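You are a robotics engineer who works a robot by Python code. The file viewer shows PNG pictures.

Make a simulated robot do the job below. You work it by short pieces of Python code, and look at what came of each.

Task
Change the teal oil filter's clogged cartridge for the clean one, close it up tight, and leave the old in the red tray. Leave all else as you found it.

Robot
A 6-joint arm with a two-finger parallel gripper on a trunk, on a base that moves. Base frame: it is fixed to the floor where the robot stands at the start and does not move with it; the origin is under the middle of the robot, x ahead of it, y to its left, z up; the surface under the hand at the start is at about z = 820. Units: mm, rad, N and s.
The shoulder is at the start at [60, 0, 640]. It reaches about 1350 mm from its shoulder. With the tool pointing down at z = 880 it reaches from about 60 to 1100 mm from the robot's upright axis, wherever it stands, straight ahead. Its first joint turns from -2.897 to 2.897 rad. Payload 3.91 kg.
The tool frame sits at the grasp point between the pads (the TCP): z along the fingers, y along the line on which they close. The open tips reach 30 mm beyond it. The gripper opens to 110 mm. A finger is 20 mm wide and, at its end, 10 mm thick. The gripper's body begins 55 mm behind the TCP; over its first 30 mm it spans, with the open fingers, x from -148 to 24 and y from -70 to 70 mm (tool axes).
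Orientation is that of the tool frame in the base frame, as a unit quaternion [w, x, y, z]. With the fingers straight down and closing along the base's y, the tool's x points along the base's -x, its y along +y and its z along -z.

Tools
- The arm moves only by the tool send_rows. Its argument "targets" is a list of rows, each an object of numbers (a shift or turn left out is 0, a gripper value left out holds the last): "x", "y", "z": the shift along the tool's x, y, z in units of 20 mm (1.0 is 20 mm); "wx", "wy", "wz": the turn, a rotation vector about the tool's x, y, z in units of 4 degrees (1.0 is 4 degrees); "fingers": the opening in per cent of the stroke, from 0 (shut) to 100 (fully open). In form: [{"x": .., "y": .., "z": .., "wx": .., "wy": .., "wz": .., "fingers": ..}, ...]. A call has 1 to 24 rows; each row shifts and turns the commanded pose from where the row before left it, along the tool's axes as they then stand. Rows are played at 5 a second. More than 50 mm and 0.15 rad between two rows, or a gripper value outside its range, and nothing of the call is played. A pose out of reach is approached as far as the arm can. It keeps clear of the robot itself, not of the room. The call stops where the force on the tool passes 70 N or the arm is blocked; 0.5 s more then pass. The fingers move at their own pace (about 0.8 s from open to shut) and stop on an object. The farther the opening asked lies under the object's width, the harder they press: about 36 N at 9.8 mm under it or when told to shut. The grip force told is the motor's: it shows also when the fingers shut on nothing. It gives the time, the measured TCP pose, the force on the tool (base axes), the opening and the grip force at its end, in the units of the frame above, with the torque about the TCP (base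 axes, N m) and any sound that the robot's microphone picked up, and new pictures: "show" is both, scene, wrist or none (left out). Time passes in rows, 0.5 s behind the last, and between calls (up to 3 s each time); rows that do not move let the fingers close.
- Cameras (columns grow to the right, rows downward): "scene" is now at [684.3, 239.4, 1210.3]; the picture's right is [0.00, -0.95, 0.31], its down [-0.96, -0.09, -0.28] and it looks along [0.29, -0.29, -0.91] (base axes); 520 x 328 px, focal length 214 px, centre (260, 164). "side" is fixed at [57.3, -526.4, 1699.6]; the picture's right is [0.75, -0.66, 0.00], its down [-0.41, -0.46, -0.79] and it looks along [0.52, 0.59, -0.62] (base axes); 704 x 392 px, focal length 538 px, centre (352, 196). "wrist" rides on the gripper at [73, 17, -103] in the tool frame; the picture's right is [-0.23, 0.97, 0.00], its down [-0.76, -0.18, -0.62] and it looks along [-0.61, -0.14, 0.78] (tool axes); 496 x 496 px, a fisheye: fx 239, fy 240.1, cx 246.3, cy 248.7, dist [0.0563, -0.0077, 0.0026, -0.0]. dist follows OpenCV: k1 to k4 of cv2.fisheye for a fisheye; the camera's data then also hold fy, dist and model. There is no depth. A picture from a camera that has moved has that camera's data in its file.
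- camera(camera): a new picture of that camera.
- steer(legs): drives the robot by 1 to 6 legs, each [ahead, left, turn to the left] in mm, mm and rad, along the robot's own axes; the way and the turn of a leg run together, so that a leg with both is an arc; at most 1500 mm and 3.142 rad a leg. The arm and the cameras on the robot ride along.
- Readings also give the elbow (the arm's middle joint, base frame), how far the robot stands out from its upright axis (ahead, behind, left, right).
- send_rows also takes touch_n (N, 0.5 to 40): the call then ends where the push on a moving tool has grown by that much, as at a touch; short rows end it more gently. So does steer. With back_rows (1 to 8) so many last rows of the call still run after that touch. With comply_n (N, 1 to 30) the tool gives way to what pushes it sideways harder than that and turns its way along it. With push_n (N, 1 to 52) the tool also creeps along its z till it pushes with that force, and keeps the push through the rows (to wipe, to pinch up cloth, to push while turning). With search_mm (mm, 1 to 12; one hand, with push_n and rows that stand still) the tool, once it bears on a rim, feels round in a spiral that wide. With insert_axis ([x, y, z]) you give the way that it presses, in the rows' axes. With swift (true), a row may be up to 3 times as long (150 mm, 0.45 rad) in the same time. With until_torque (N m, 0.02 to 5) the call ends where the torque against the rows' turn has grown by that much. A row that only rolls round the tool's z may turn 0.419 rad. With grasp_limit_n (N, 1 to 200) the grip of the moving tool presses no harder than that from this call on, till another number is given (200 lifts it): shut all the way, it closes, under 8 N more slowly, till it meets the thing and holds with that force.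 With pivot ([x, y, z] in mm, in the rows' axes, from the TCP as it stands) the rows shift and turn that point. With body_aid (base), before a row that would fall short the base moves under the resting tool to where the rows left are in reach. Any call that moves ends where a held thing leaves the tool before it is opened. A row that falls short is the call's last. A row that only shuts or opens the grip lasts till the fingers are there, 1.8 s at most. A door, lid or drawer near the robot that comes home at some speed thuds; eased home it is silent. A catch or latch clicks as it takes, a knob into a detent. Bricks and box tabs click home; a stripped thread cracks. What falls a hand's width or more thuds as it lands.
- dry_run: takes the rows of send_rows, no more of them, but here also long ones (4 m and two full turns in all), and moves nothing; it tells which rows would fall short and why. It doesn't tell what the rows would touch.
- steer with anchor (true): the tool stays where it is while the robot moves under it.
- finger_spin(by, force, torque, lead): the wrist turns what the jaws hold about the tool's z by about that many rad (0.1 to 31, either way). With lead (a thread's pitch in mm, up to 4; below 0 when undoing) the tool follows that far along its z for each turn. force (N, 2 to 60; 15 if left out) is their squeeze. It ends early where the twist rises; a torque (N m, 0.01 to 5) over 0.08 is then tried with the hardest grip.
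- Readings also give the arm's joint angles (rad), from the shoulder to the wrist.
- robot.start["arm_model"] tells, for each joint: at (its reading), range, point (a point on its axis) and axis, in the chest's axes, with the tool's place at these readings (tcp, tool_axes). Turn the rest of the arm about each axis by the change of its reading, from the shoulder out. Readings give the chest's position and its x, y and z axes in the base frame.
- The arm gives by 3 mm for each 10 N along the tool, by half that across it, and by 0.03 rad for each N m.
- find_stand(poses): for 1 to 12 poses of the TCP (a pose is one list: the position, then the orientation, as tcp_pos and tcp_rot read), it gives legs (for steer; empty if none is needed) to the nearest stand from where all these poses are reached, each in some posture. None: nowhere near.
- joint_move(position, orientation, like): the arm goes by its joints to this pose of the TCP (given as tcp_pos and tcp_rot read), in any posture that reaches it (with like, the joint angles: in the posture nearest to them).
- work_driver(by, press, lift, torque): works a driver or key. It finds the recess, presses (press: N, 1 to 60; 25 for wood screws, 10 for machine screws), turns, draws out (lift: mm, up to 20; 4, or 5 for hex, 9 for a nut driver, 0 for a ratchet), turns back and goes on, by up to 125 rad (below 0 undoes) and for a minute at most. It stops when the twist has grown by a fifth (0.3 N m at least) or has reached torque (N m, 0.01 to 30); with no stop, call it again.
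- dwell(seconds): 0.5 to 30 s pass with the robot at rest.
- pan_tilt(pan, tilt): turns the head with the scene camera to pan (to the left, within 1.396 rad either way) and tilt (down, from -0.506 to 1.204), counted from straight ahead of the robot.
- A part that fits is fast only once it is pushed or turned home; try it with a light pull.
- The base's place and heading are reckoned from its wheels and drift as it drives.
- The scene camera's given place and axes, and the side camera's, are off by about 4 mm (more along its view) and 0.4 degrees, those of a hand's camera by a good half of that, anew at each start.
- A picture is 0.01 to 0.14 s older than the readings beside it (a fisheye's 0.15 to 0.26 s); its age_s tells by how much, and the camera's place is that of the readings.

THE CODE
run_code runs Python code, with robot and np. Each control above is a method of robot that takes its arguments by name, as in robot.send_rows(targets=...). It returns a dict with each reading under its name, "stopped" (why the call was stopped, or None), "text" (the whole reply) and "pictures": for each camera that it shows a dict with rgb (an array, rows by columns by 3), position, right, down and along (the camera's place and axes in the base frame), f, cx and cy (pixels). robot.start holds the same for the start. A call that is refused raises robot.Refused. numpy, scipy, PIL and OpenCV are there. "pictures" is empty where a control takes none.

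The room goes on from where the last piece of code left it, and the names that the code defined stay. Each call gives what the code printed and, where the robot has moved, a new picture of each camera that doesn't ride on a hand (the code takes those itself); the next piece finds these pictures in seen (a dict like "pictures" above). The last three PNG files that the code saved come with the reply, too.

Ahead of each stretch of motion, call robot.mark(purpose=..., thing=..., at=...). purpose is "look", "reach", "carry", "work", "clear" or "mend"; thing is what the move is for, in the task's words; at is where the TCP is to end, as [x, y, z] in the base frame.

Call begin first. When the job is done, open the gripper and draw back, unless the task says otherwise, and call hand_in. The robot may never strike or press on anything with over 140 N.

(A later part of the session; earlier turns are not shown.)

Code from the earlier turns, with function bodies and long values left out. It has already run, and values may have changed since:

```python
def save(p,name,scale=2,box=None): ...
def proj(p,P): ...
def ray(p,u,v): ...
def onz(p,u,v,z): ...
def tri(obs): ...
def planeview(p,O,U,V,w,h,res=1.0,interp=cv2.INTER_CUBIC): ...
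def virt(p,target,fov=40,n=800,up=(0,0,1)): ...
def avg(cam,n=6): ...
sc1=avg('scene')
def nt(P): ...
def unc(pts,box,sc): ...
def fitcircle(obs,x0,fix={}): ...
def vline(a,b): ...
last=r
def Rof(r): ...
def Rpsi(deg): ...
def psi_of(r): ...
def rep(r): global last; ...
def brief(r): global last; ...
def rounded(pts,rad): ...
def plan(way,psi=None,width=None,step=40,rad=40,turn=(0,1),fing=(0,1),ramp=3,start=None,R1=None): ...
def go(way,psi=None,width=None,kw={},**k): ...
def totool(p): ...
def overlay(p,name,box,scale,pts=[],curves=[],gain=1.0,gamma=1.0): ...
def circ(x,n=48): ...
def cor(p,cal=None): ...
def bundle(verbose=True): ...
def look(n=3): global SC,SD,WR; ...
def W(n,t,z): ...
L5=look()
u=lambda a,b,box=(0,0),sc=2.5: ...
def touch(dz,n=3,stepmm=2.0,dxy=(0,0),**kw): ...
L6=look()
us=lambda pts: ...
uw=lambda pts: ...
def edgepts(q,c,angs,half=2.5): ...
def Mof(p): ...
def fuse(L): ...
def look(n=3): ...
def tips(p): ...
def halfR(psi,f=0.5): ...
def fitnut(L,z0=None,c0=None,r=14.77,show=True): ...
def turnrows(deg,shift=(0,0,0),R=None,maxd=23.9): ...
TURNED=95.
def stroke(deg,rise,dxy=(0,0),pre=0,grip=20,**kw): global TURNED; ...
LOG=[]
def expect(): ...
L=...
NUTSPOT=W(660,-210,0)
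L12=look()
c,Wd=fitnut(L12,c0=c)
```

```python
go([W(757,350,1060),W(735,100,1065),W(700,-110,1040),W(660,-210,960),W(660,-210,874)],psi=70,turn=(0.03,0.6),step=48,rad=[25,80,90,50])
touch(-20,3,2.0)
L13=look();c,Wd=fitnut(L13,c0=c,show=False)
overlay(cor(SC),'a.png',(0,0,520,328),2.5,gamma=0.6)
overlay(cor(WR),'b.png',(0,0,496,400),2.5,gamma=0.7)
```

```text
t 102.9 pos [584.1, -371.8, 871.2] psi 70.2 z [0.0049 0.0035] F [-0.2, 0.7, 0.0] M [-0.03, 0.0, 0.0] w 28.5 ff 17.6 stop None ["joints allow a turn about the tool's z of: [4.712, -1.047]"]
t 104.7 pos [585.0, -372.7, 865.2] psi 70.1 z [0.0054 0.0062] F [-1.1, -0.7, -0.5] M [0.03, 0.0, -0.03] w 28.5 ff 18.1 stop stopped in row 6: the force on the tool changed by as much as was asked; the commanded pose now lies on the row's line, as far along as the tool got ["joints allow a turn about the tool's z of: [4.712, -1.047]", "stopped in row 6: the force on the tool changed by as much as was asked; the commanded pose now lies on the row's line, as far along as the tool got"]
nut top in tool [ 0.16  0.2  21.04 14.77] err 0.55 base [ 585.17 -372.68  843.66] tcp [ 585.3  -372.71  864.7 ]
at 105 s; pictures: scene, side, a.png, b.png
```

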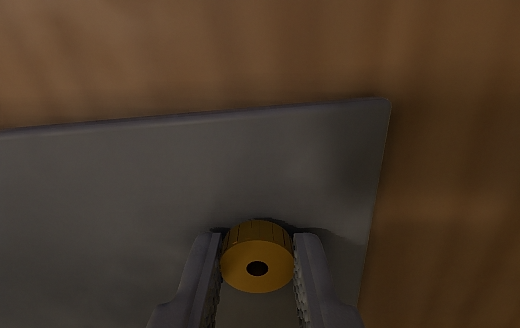

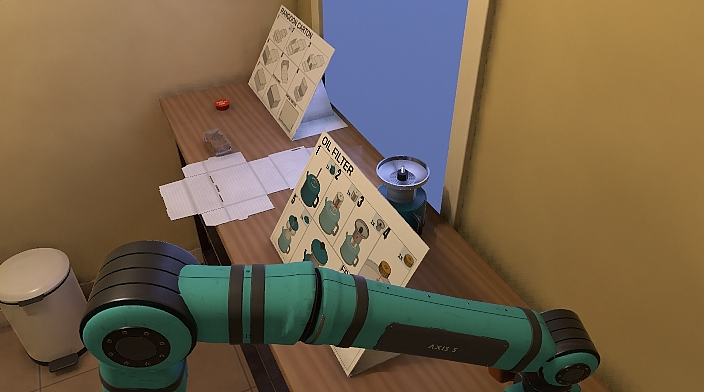

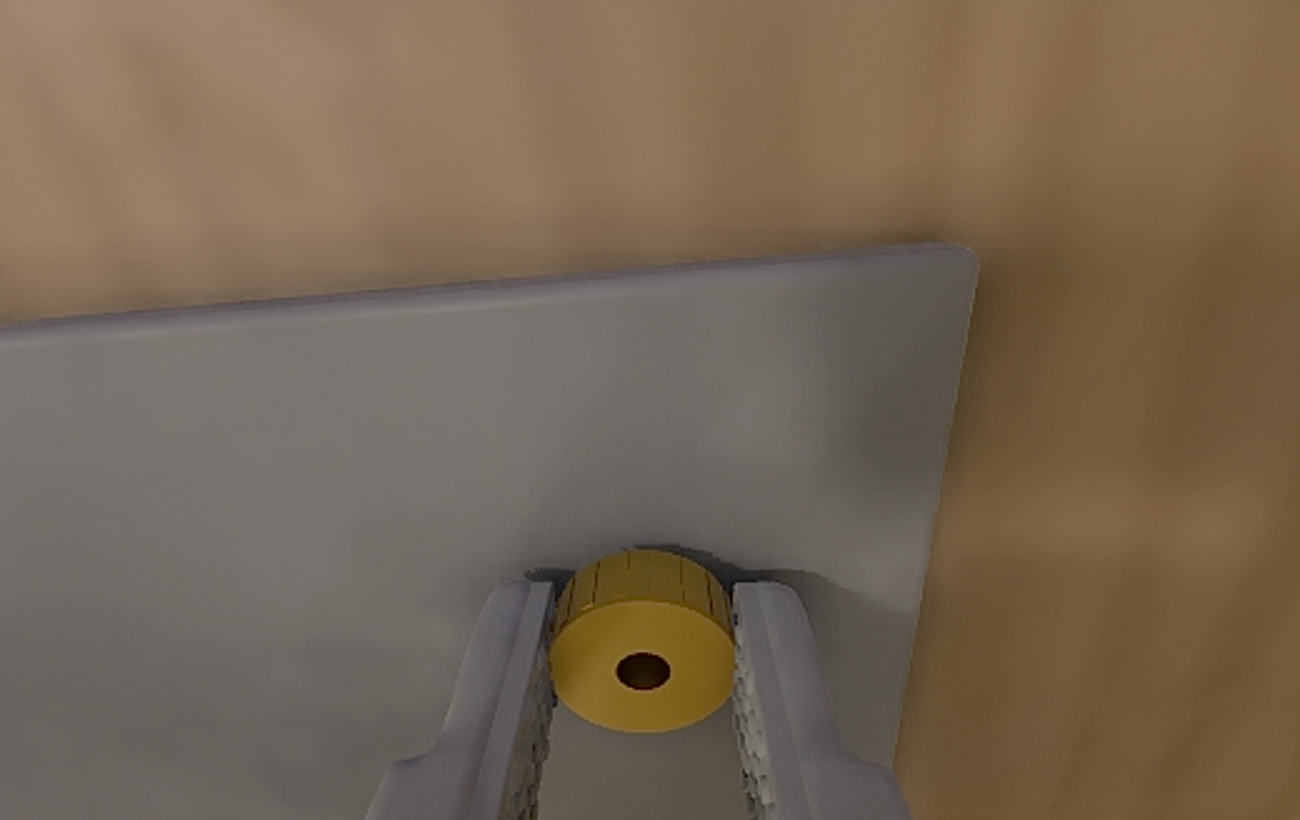

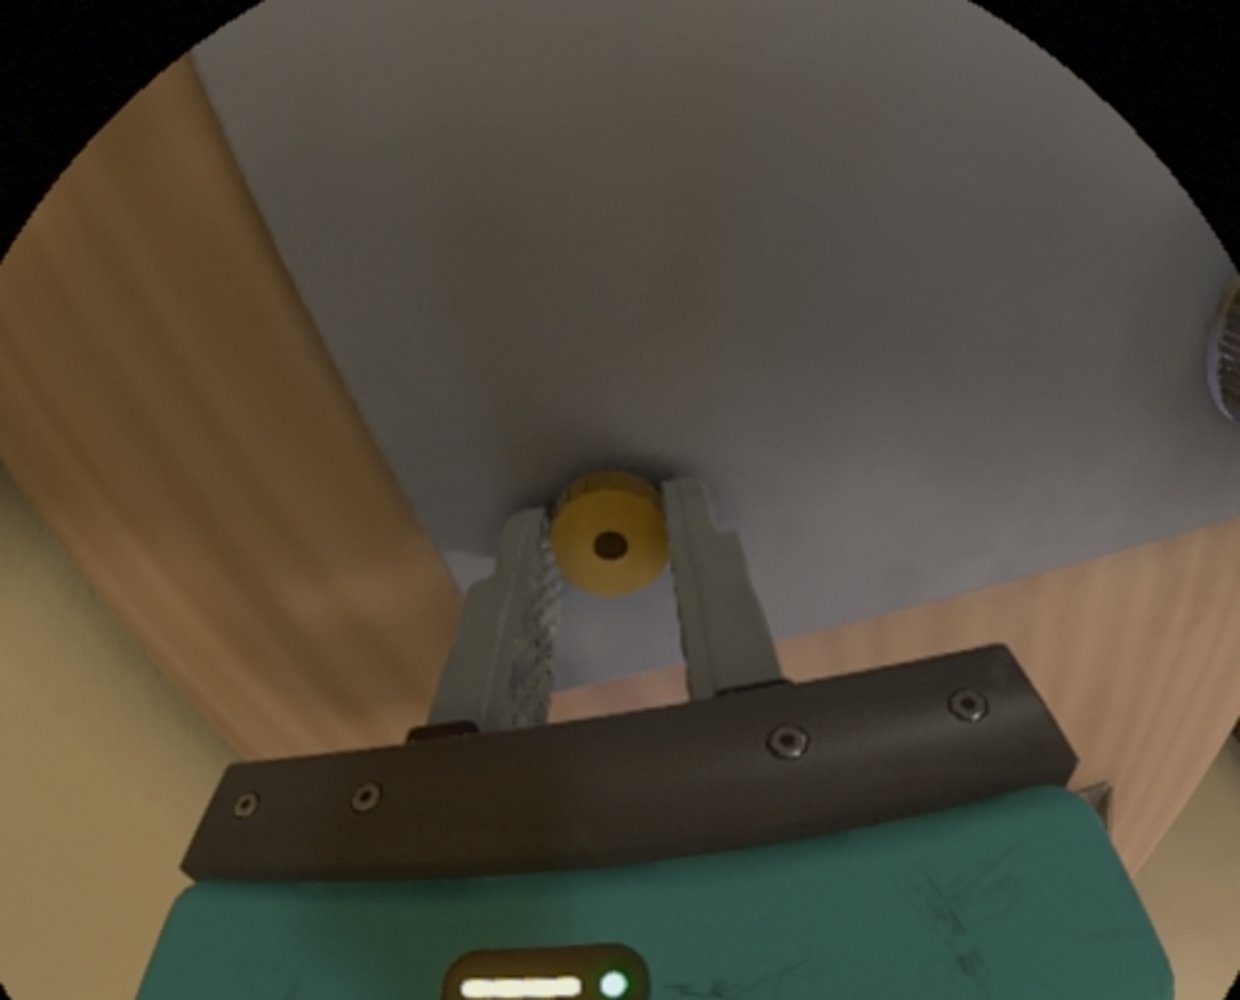

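```python
NUTDOWN=L13[0]['tcp'].copy()
robot.mark(purpose="clear",thing="oil filter's brass nut",at=[585,-372.7,940])
brief(robot.send_rows(targets=[dict(fingers=39/1.1)]))
L14=look();c,NUTPOS=fitnut(L14,c0=c,show=False)
AX=np.array([830.7,161.3])
robot.mark(purpose="reach",thing="oil filter's housing",at=[830.7,161.3,983])
p=np.array(last['tcp_pos'])
go([[p[0],p[1],960],W(700,-110,1040),W(735,100,1062),[830.7,161.3,1058],[830.7,161.3,1022]],psi=76,step=48,rad=[50,90,80,30])
L15=look()
overlay(cor(SC),'a.png',(110,40,410,300),4,[[830.7,161.3,984.8]],[circ([830.7,161.3,968.3,13])],gamma=0.7)
overlay(cor(WR),'b.png',(130,70,350,290),5,[[830.7,161.3,984.8]],[circ([830.7,161.3,968.3,13])],gamma=0.7)
```

```text
t 105.3 pos [585.2, -372.2, 864.9] psi 70.1 z [0.0043 0.0079] F [0.5, 0.2, -0.7] M [0.04, -0.01, 0.0] w 38.6 ff 0.1 stop None ['mean force: [-0.2, 0.16, -0.45]', "joints allow a turn about the tool's z of: [4.712, -1.047]"]
nut top in tool [ 0.63  0.26 20.87 14.77] err 0.40 base [ 585.16 -372.6   843.53] tcp [ 585.53 -372.23  864.4 ]
t 110.2 pos [830.2, 162.0, 1019.4] psi 76.0 z [-0.0025  0.0032] F [-0.2, 0.2, -0.3] M [-0.01, 0.0, -0.04] w 38.6 ff 0.0 stop None ["joints allow a turn about the tool's z of: [4.014, -1.745]"]
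at 110 s; pictures: scene, side, a.png, b.png
```

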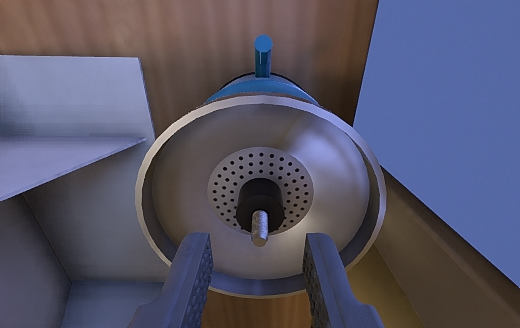

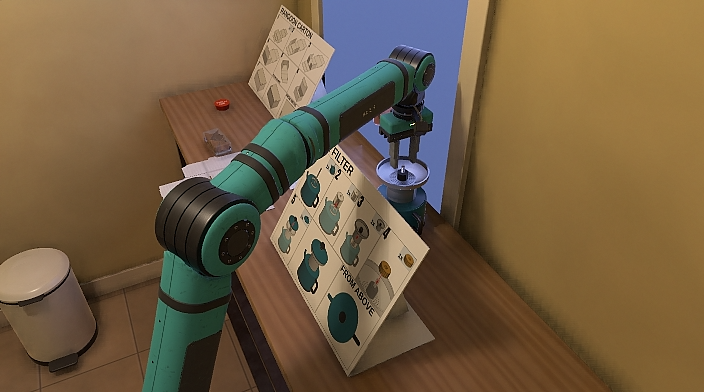

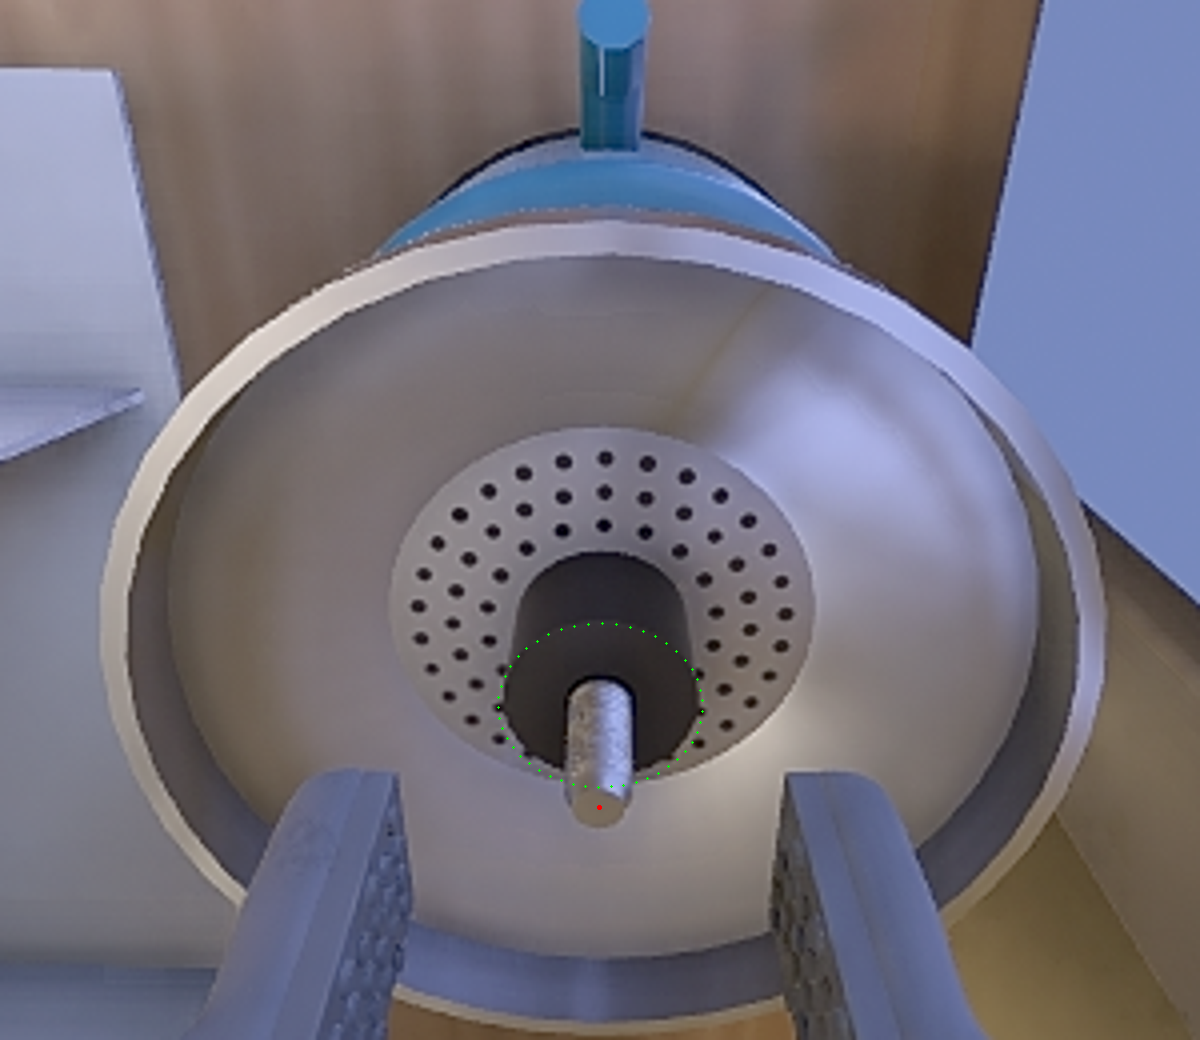

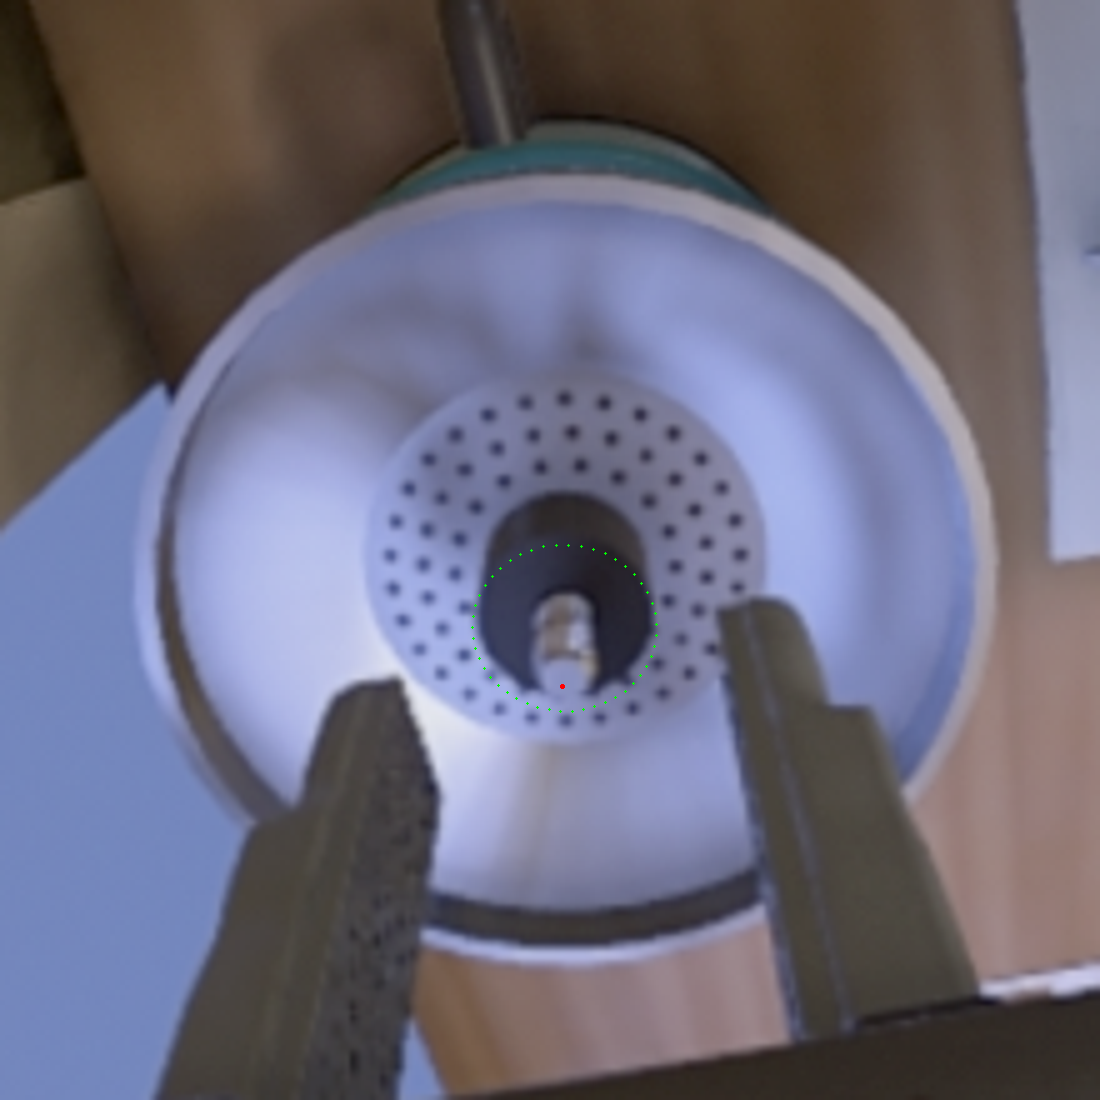

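```python
print(tri([(cor(SC),*us([(598,806)])[0]),(cor(WR),*uw([(565,680)])[0])]),SC['tcp'])
go([[830.6,161.0,984]],R1=halfR(76),step=12,ramp=2,start=SC['tcp'])
L16=look()
def fitfloor(L,c0,r=31.5,show=True):
    a,b=totool(cor(L[0])),totool(cor(L[1]));c=np.array(c0,float)
    for h in(4,2.5,1.5):
        c,e=fitcircle([(a,edgepts(a,c,np.arange(110,251,10),h)),(b,edgepts(b,c,np.arange(-60,81,10),h))],c)
    Wd=L[0]['tcp']+L[0]['R'].apply(c[:3])
    print('hub foot in tool',c,'err %.2f'%e,'base',Wd,'tcp',L[0]['tcp'])
    if show:
        overlay(a,'a.png',(60,0,460,328),3,[],[circ(c)],gamma=0.7)
        overlay(b,'b.png',(120,50,380,300),4,[],[circ(c)],gamma=0.7)
    return c,Wd
h,Wd=fitfloor(L16,np.r_[SC['R'].inv().apply(np.array([830.6,161,948.7])-SC['tcp']),12.7])
```

```text
(array([830.3 , 160.85, 984.05]), [0.13293258787394824, 0.13293258787379186]) [ 830.07  161.74 1019.39]
t 111.6 pos [831.7, 160.2, 983.8] psi 75.9 z [ 0.004  -0.0019] F [0.7, 0.8, -0.3] M [0.0, 0.02, 0.02] w 38.6 ff 0.1 stop None ["joints allow a turn about the tool's z of: [4.014, -1.745]"]
hub foot in tool [-0.65  0.2  35.66 12.28] err 0.79 base [831.3  161.02 948.53] tcp [831.23 160.41 984.19]
at 112 s; pictures: scene, side, a.png, b.png
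```

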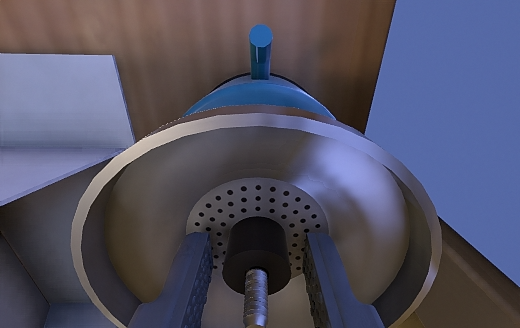

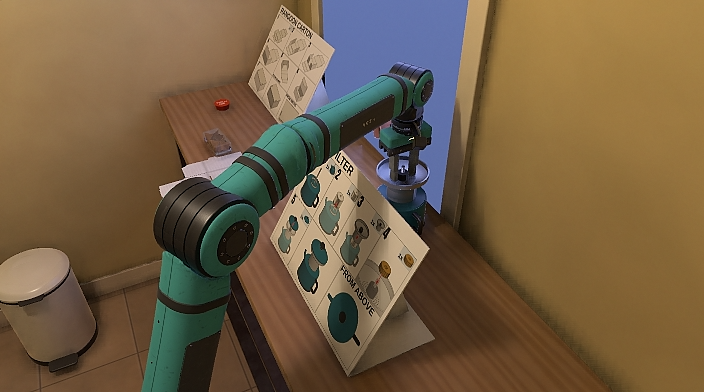

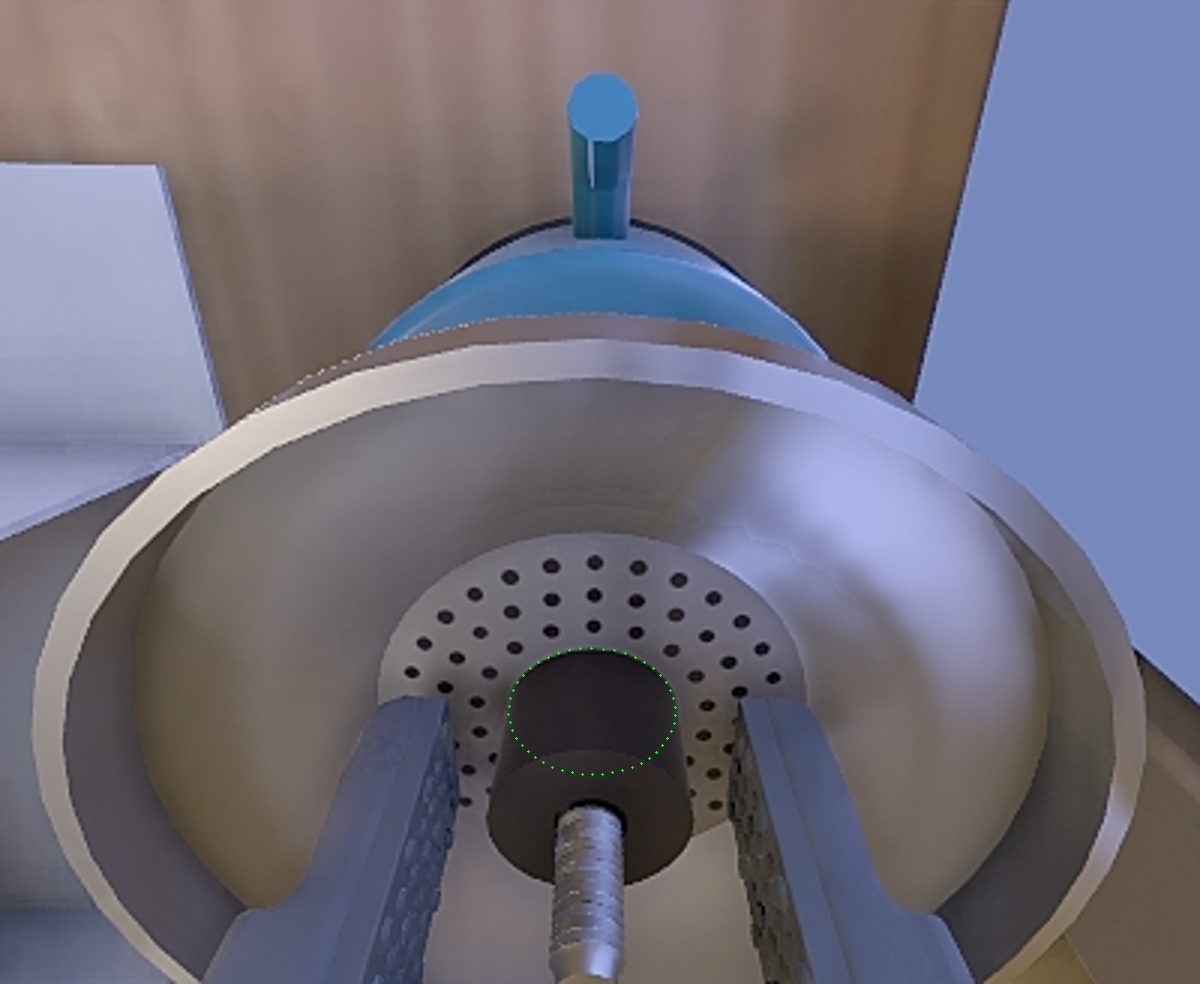

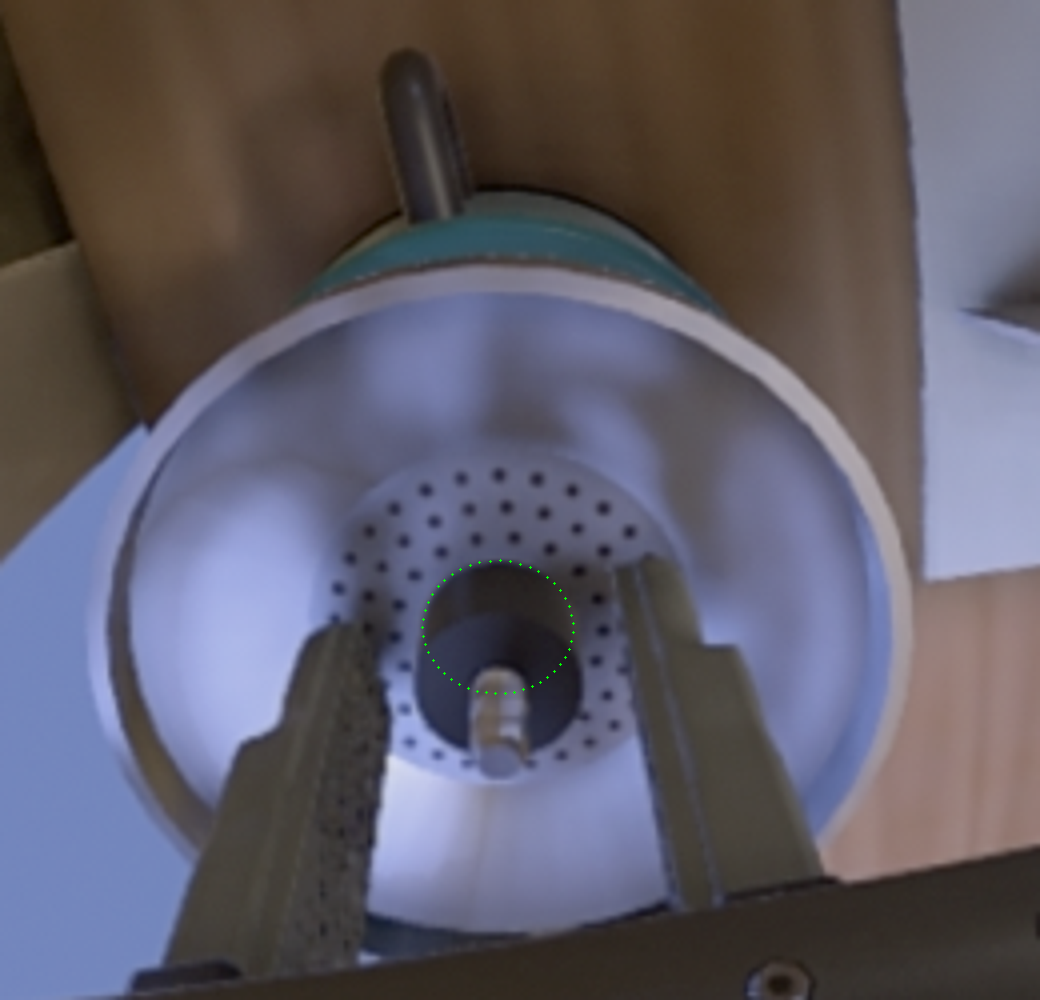

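```python
brief(robot.send_rows(targets=[dict(fingers=0)],grasp_limit_n=32))
L17=look();h,Wd=fitfloor(L17,h,show=False);HGRIP=L17
HSPOT=W(615,-325,0)
robot.mark(purpose="carry",thing="oil filter's housing",at=[float(HSPOT[0]),float(HSPOT[1]),917])
r=touch(110,9,5.0)
L18=look();h2,Wd=fitfloor(L18,h)
overlay(cor(SD),'c.png',(340,80,470,240),7,gamma=0.7)
```

```text
t 112.3 pos [831.6, 160.3, 984.1] psi 75.9 z [ 0.0025 -0.0032] F [0.2, 0.4, 0.5] M [0.01, -0.04, 0.01] w 25.4 ff 31.4 stop None ['mean force: [-0.04, -0.26, 0.44]', "joints allow a turn about the tool's z of: [4.014, -1.745]"]
hub foot in tool [-0.69  0.1  35.32 12.6 ] err 0.58 base [831.21 161.05 949.16] tcp [831.08 160.47 984.49]
t 117.4 pos [830.6, 160.7, 1093.1] psi 76.0 z [-0.0003 -0.0028] F [-0.3, 1.2, -2.2] M [0.0, -0.01, 0.03] w 25.4 ff 32.0 stop None ["joints allow a turn about the tool's z of: [4.014, -1.745]"]
hub foot in tool [-0.68  0.04 35.36 12.57] err 0.34 base [ 830.47  161.41 1058.21] tcp [ 830.35  160.85 1093.57]
at 117 s; pictures: scene, side, a.png, b.png, c.png
```

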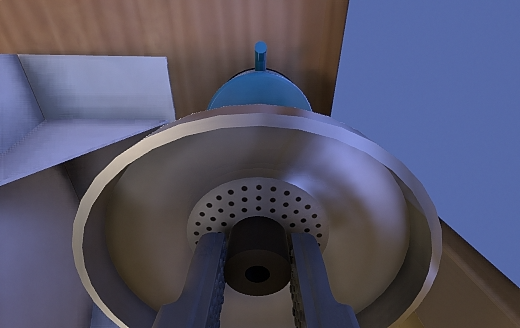

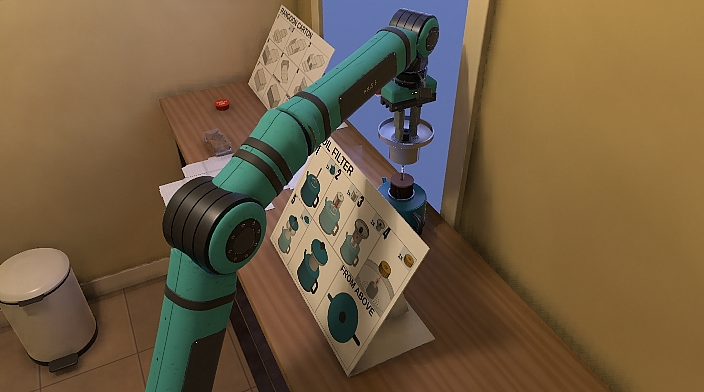

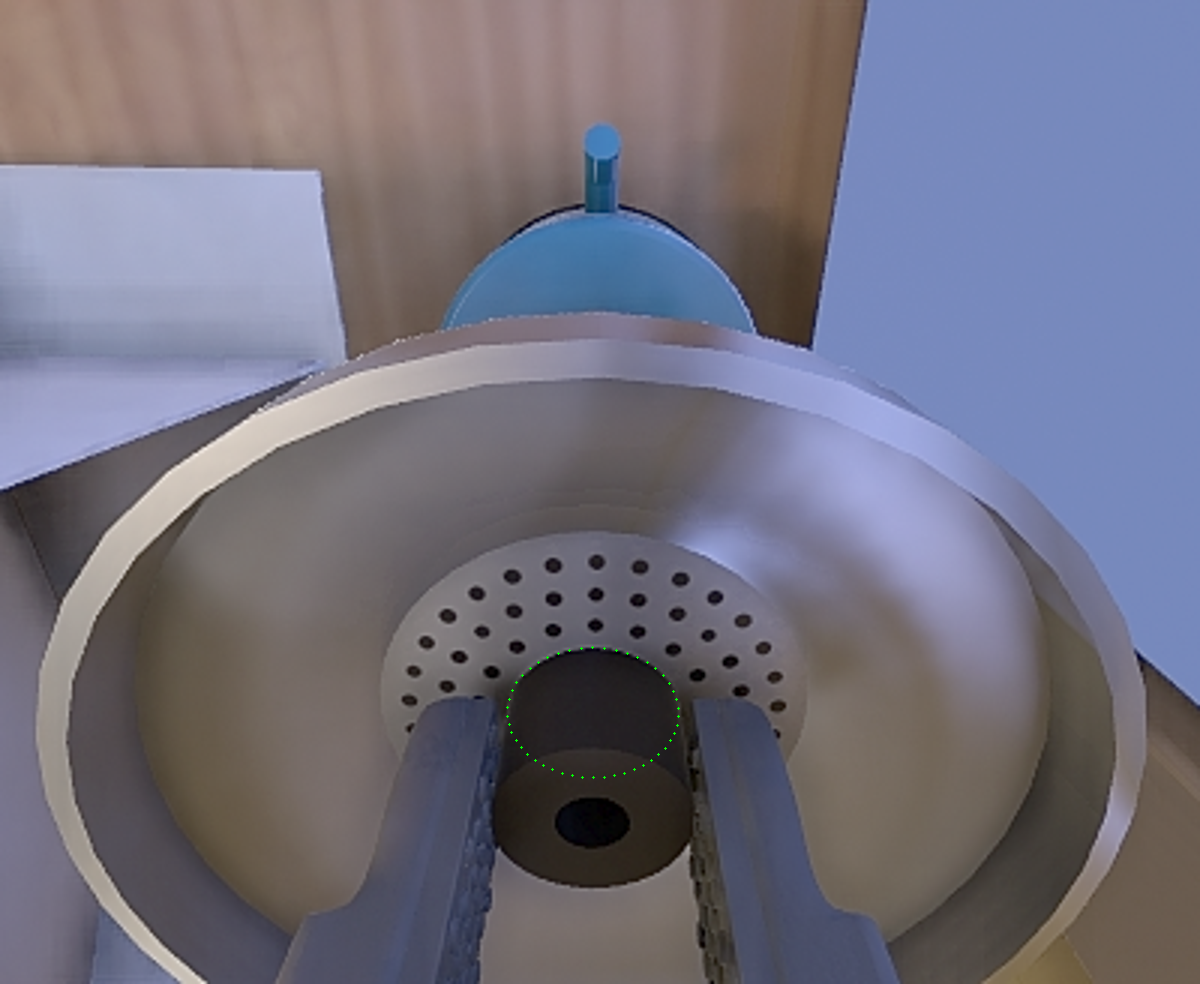

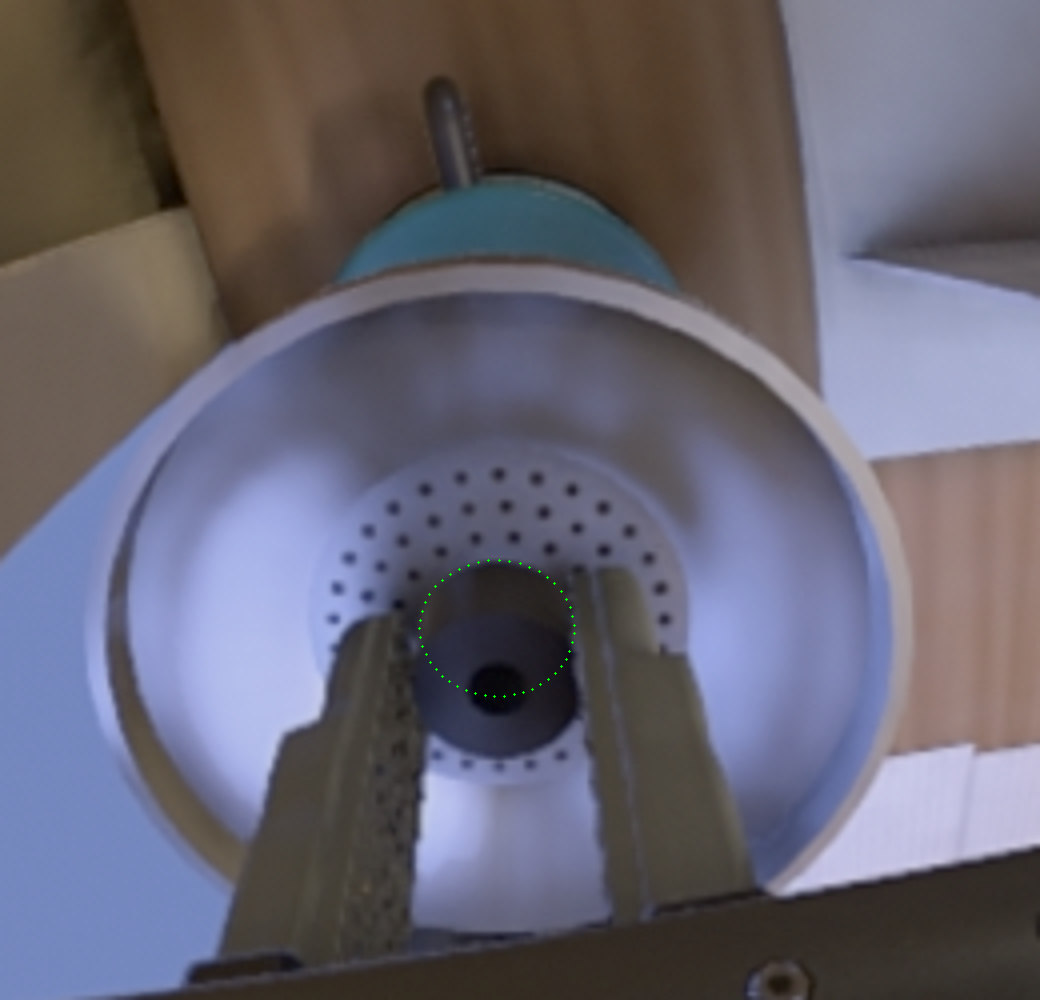

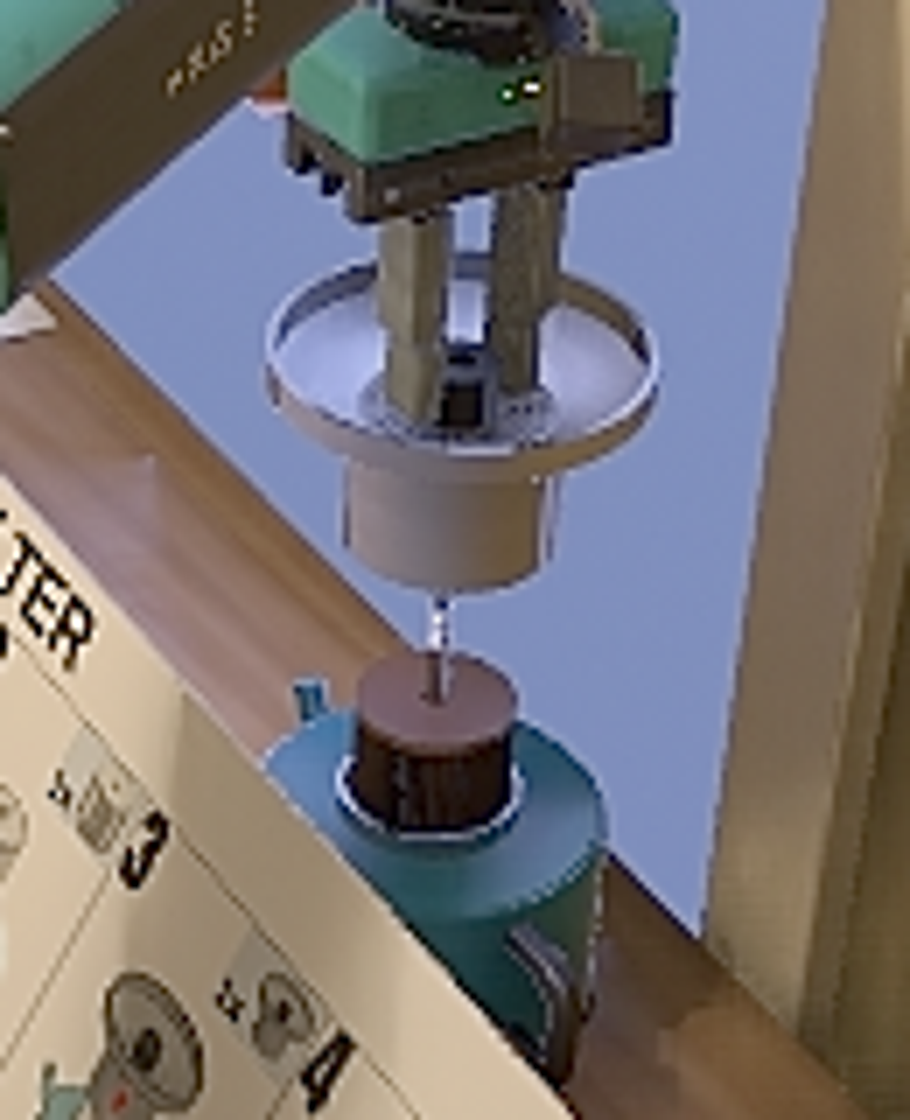

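```python
d=cor(L18[2]);ud=lambda pts:unc(pts,(340,80),7)
hb,e=fitcircle([(d,ud([(346,540),(380,577),(450,592),(520,580),(553,545)]))],[830.5,161.3,1005,35],{0:830.5,1:161.3});print('housing bottom',hb,e)
ct,e=fitcircle([(d,ud([(357,698),(385,660),(438,648),(495,660),(518,700),(490,738),(438,750),(385,738)]))],[830.5,161.3,940,30],{0:830.9,1:161.2});print('cart top',ct,e)
assert hb[2]>997
go([W(735,150,1096),W(710,-110,1085),W(615,-325,1030),W(615,-325,932)],psi=66,turn=(0.4,0.9),step=46,rad=[80,100,60],ramp=4)
touch(-24,3,2.0)
L19=look();h2,Wd=fitfloor(L19,h,show=False)
overlay(cor(SC),'a.png',(0,0,520,328),2.5,gamma=0.6)
overlay(cor(WR),'b.png',(0,0,496,400),2.5,gamma=0.7)
```

```text
housing bottom [ 830.5   161.3  1010.58   34.08] 0.6292896427476293
cart top [830.9  161.2  943.79  28.34] 2.240983092833261
t 122.8 pos [509.4, -471.2, 934.8] psi 66.2 z [ 0.0022 -0.0034] F [-1.4, 0.1, -1.7] M [-0.01, 0.0, 0.0] w 25.4 ff 32.0 stop None ["joints allow a turn about the tool's z of: [4.887, -1.047]"]
t 126.0 pos [511.7, -472.5, 911.9] psi 66.2 z [ 0.0022 -0.0034] F [1.7, -0.1, -1.5] M [0.0, 0.0, -0.02] w 25.4 ff 31.8 stop stopped in row 12: the force on the tool changed by as much as was asked; the commanded pose now lies on the row's line, as far along as the tool got ["joints allow a turn about the tool's z of: [4.887, -1.047]", "stopped in row 12: the force on the tool changed by as much as was asked; the commanded pose now lies on the row's line, as far along as the tool got"]
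hub foot in tool [-0.67  0.25 35.27 12.59] err 0.41 base [ 511.56 -471.92  877.26] tcp [ 511.43 -472.55  912.52]
at 126 s; pictures: scene, side, a.png, b.png
```

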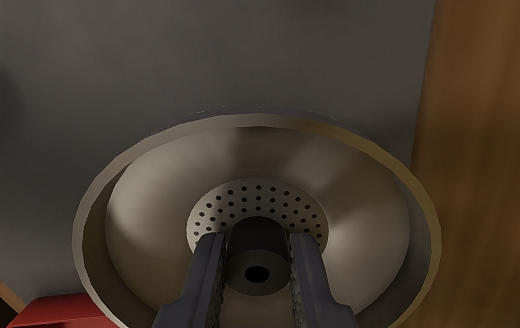

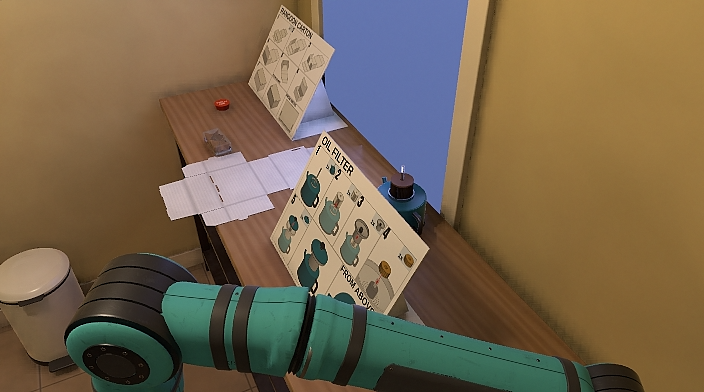

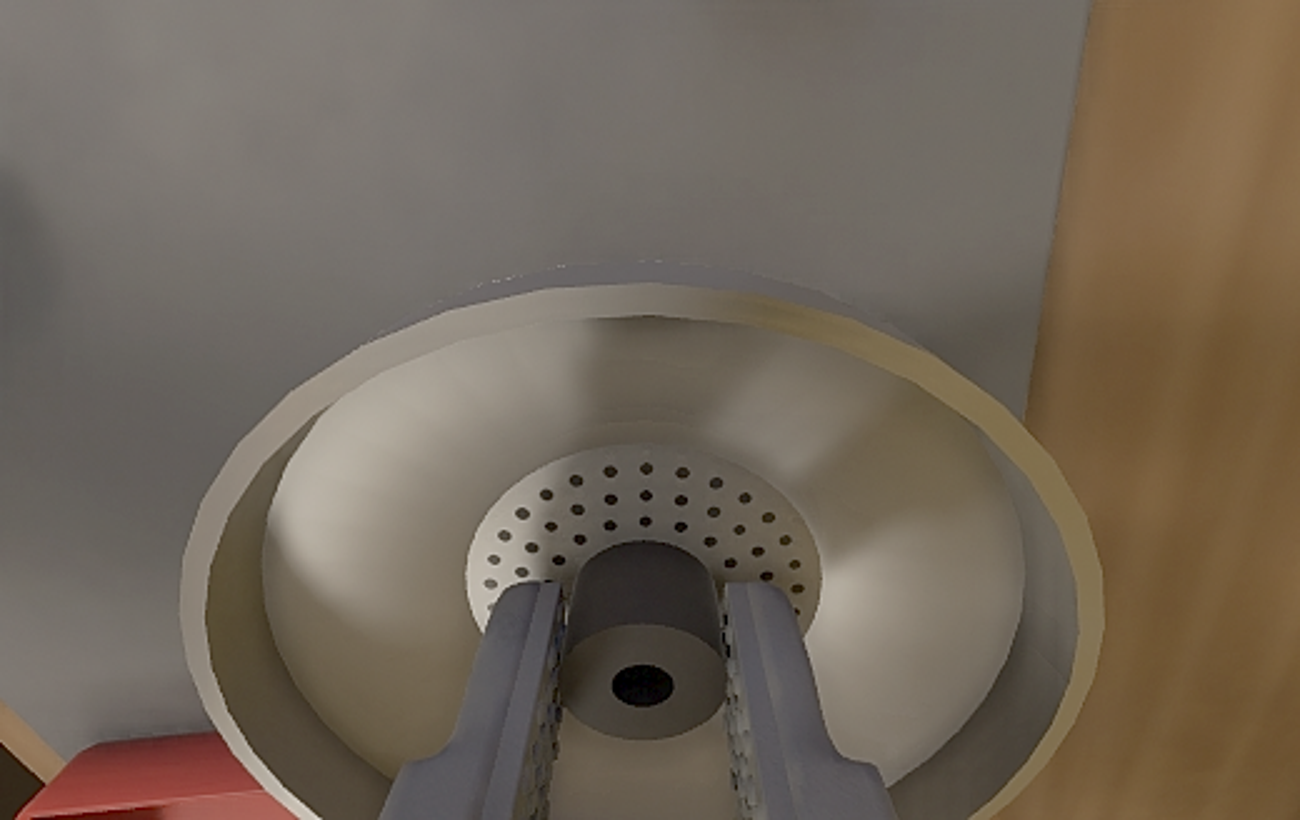

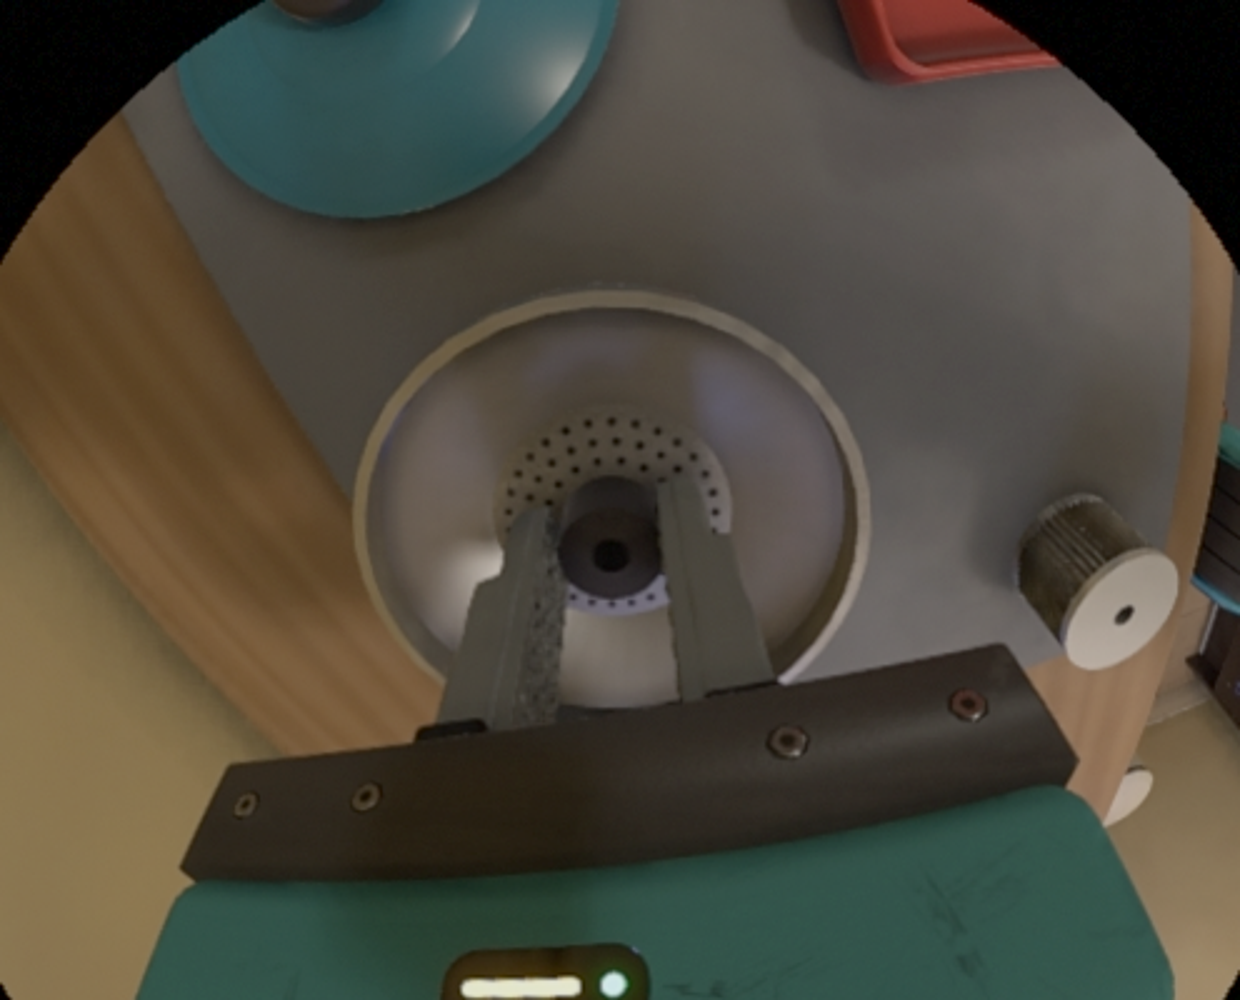

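```python
HDOWN=L19[0]['tcp'].copy()
CLEAN,e=tri([(cor(L19[1]),*u(1124,614)),(cor(L5[1]),*u(1084,734)),(cor(L6[1]),*u(1135,813)),(cor(sc1),*u(328,828,(200,105),8))]);print('clean',CLEAN,e,nt(CLEAN))
robot.mark(purpose="clear",thing="oil filter's housing",at=[511.5,-472.5,980])
brief(robot.send_rows(targets=[dict(fingers=38/1.1)]))
L20=look();h2,HPOS=fitfloor(L20,h,show=False)
robot.mark(purpose="reach",thing="clogged cartridge",at=[830.8,161.1,945])
p=np.array(last['tcp_pos'])
go([[p[0],p[1],1010],W(700,-110,1050),W(735,100,1062),[830.8,161.1,1058],[830.8,161.1,1005]],psi=76,width=76,fing=(0.25,1),step=48,rad=[50,90,80,30])
L21=look()
overlay(cor(SC),'a.png',(110,40,410,300),4,[[830.7,161.1,984.3]],[circ(ct)],gamma=0.7)
overlay(cor(WR),'b.png',(130,70,350,290),5,[[830.7,161.1,984.3]],[circ(ct)],gamma=0.7)
```

```text
clean [ 378.26 -333.44  872.78] [1.0558352307697902, 0.2152893390047301, 1.1474848824677921, 0.616223092853541] [ 451.28 -224.96]
t 126.5 pos [512.1, -472.1, 911.5] psi 66.2 z [ 0.0022 -0.0034] F [-0.2, 0.3, 0.2] M [-0.05, 0.01, 0.02] w 37.5 ff 0.0 stop None ['mean force: [-0.22, 0.07, -0.2]', "joints allow a turn about the tool's z of: [4.887, -1.047]"]
hub foot in tool [-0.02  0.38 35.88 12.05] err 0.77 base [ 511.73 -471.97  876.33] tcp [ 512.05 -472.07  912.21]
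t 131.9 pos [830.0, 161.3, 1007.5] psi 75.9 z [0. 0.] F [0.2, -0.6, -0.8] M [0.02, -0.03, 0.01] w 76.5 ff 0.2 stop None ["joints allow a turn about the tool's z of: [4.014, -1.745]"]
at 132 s; pictures: scene, side, a.png, b.png
```

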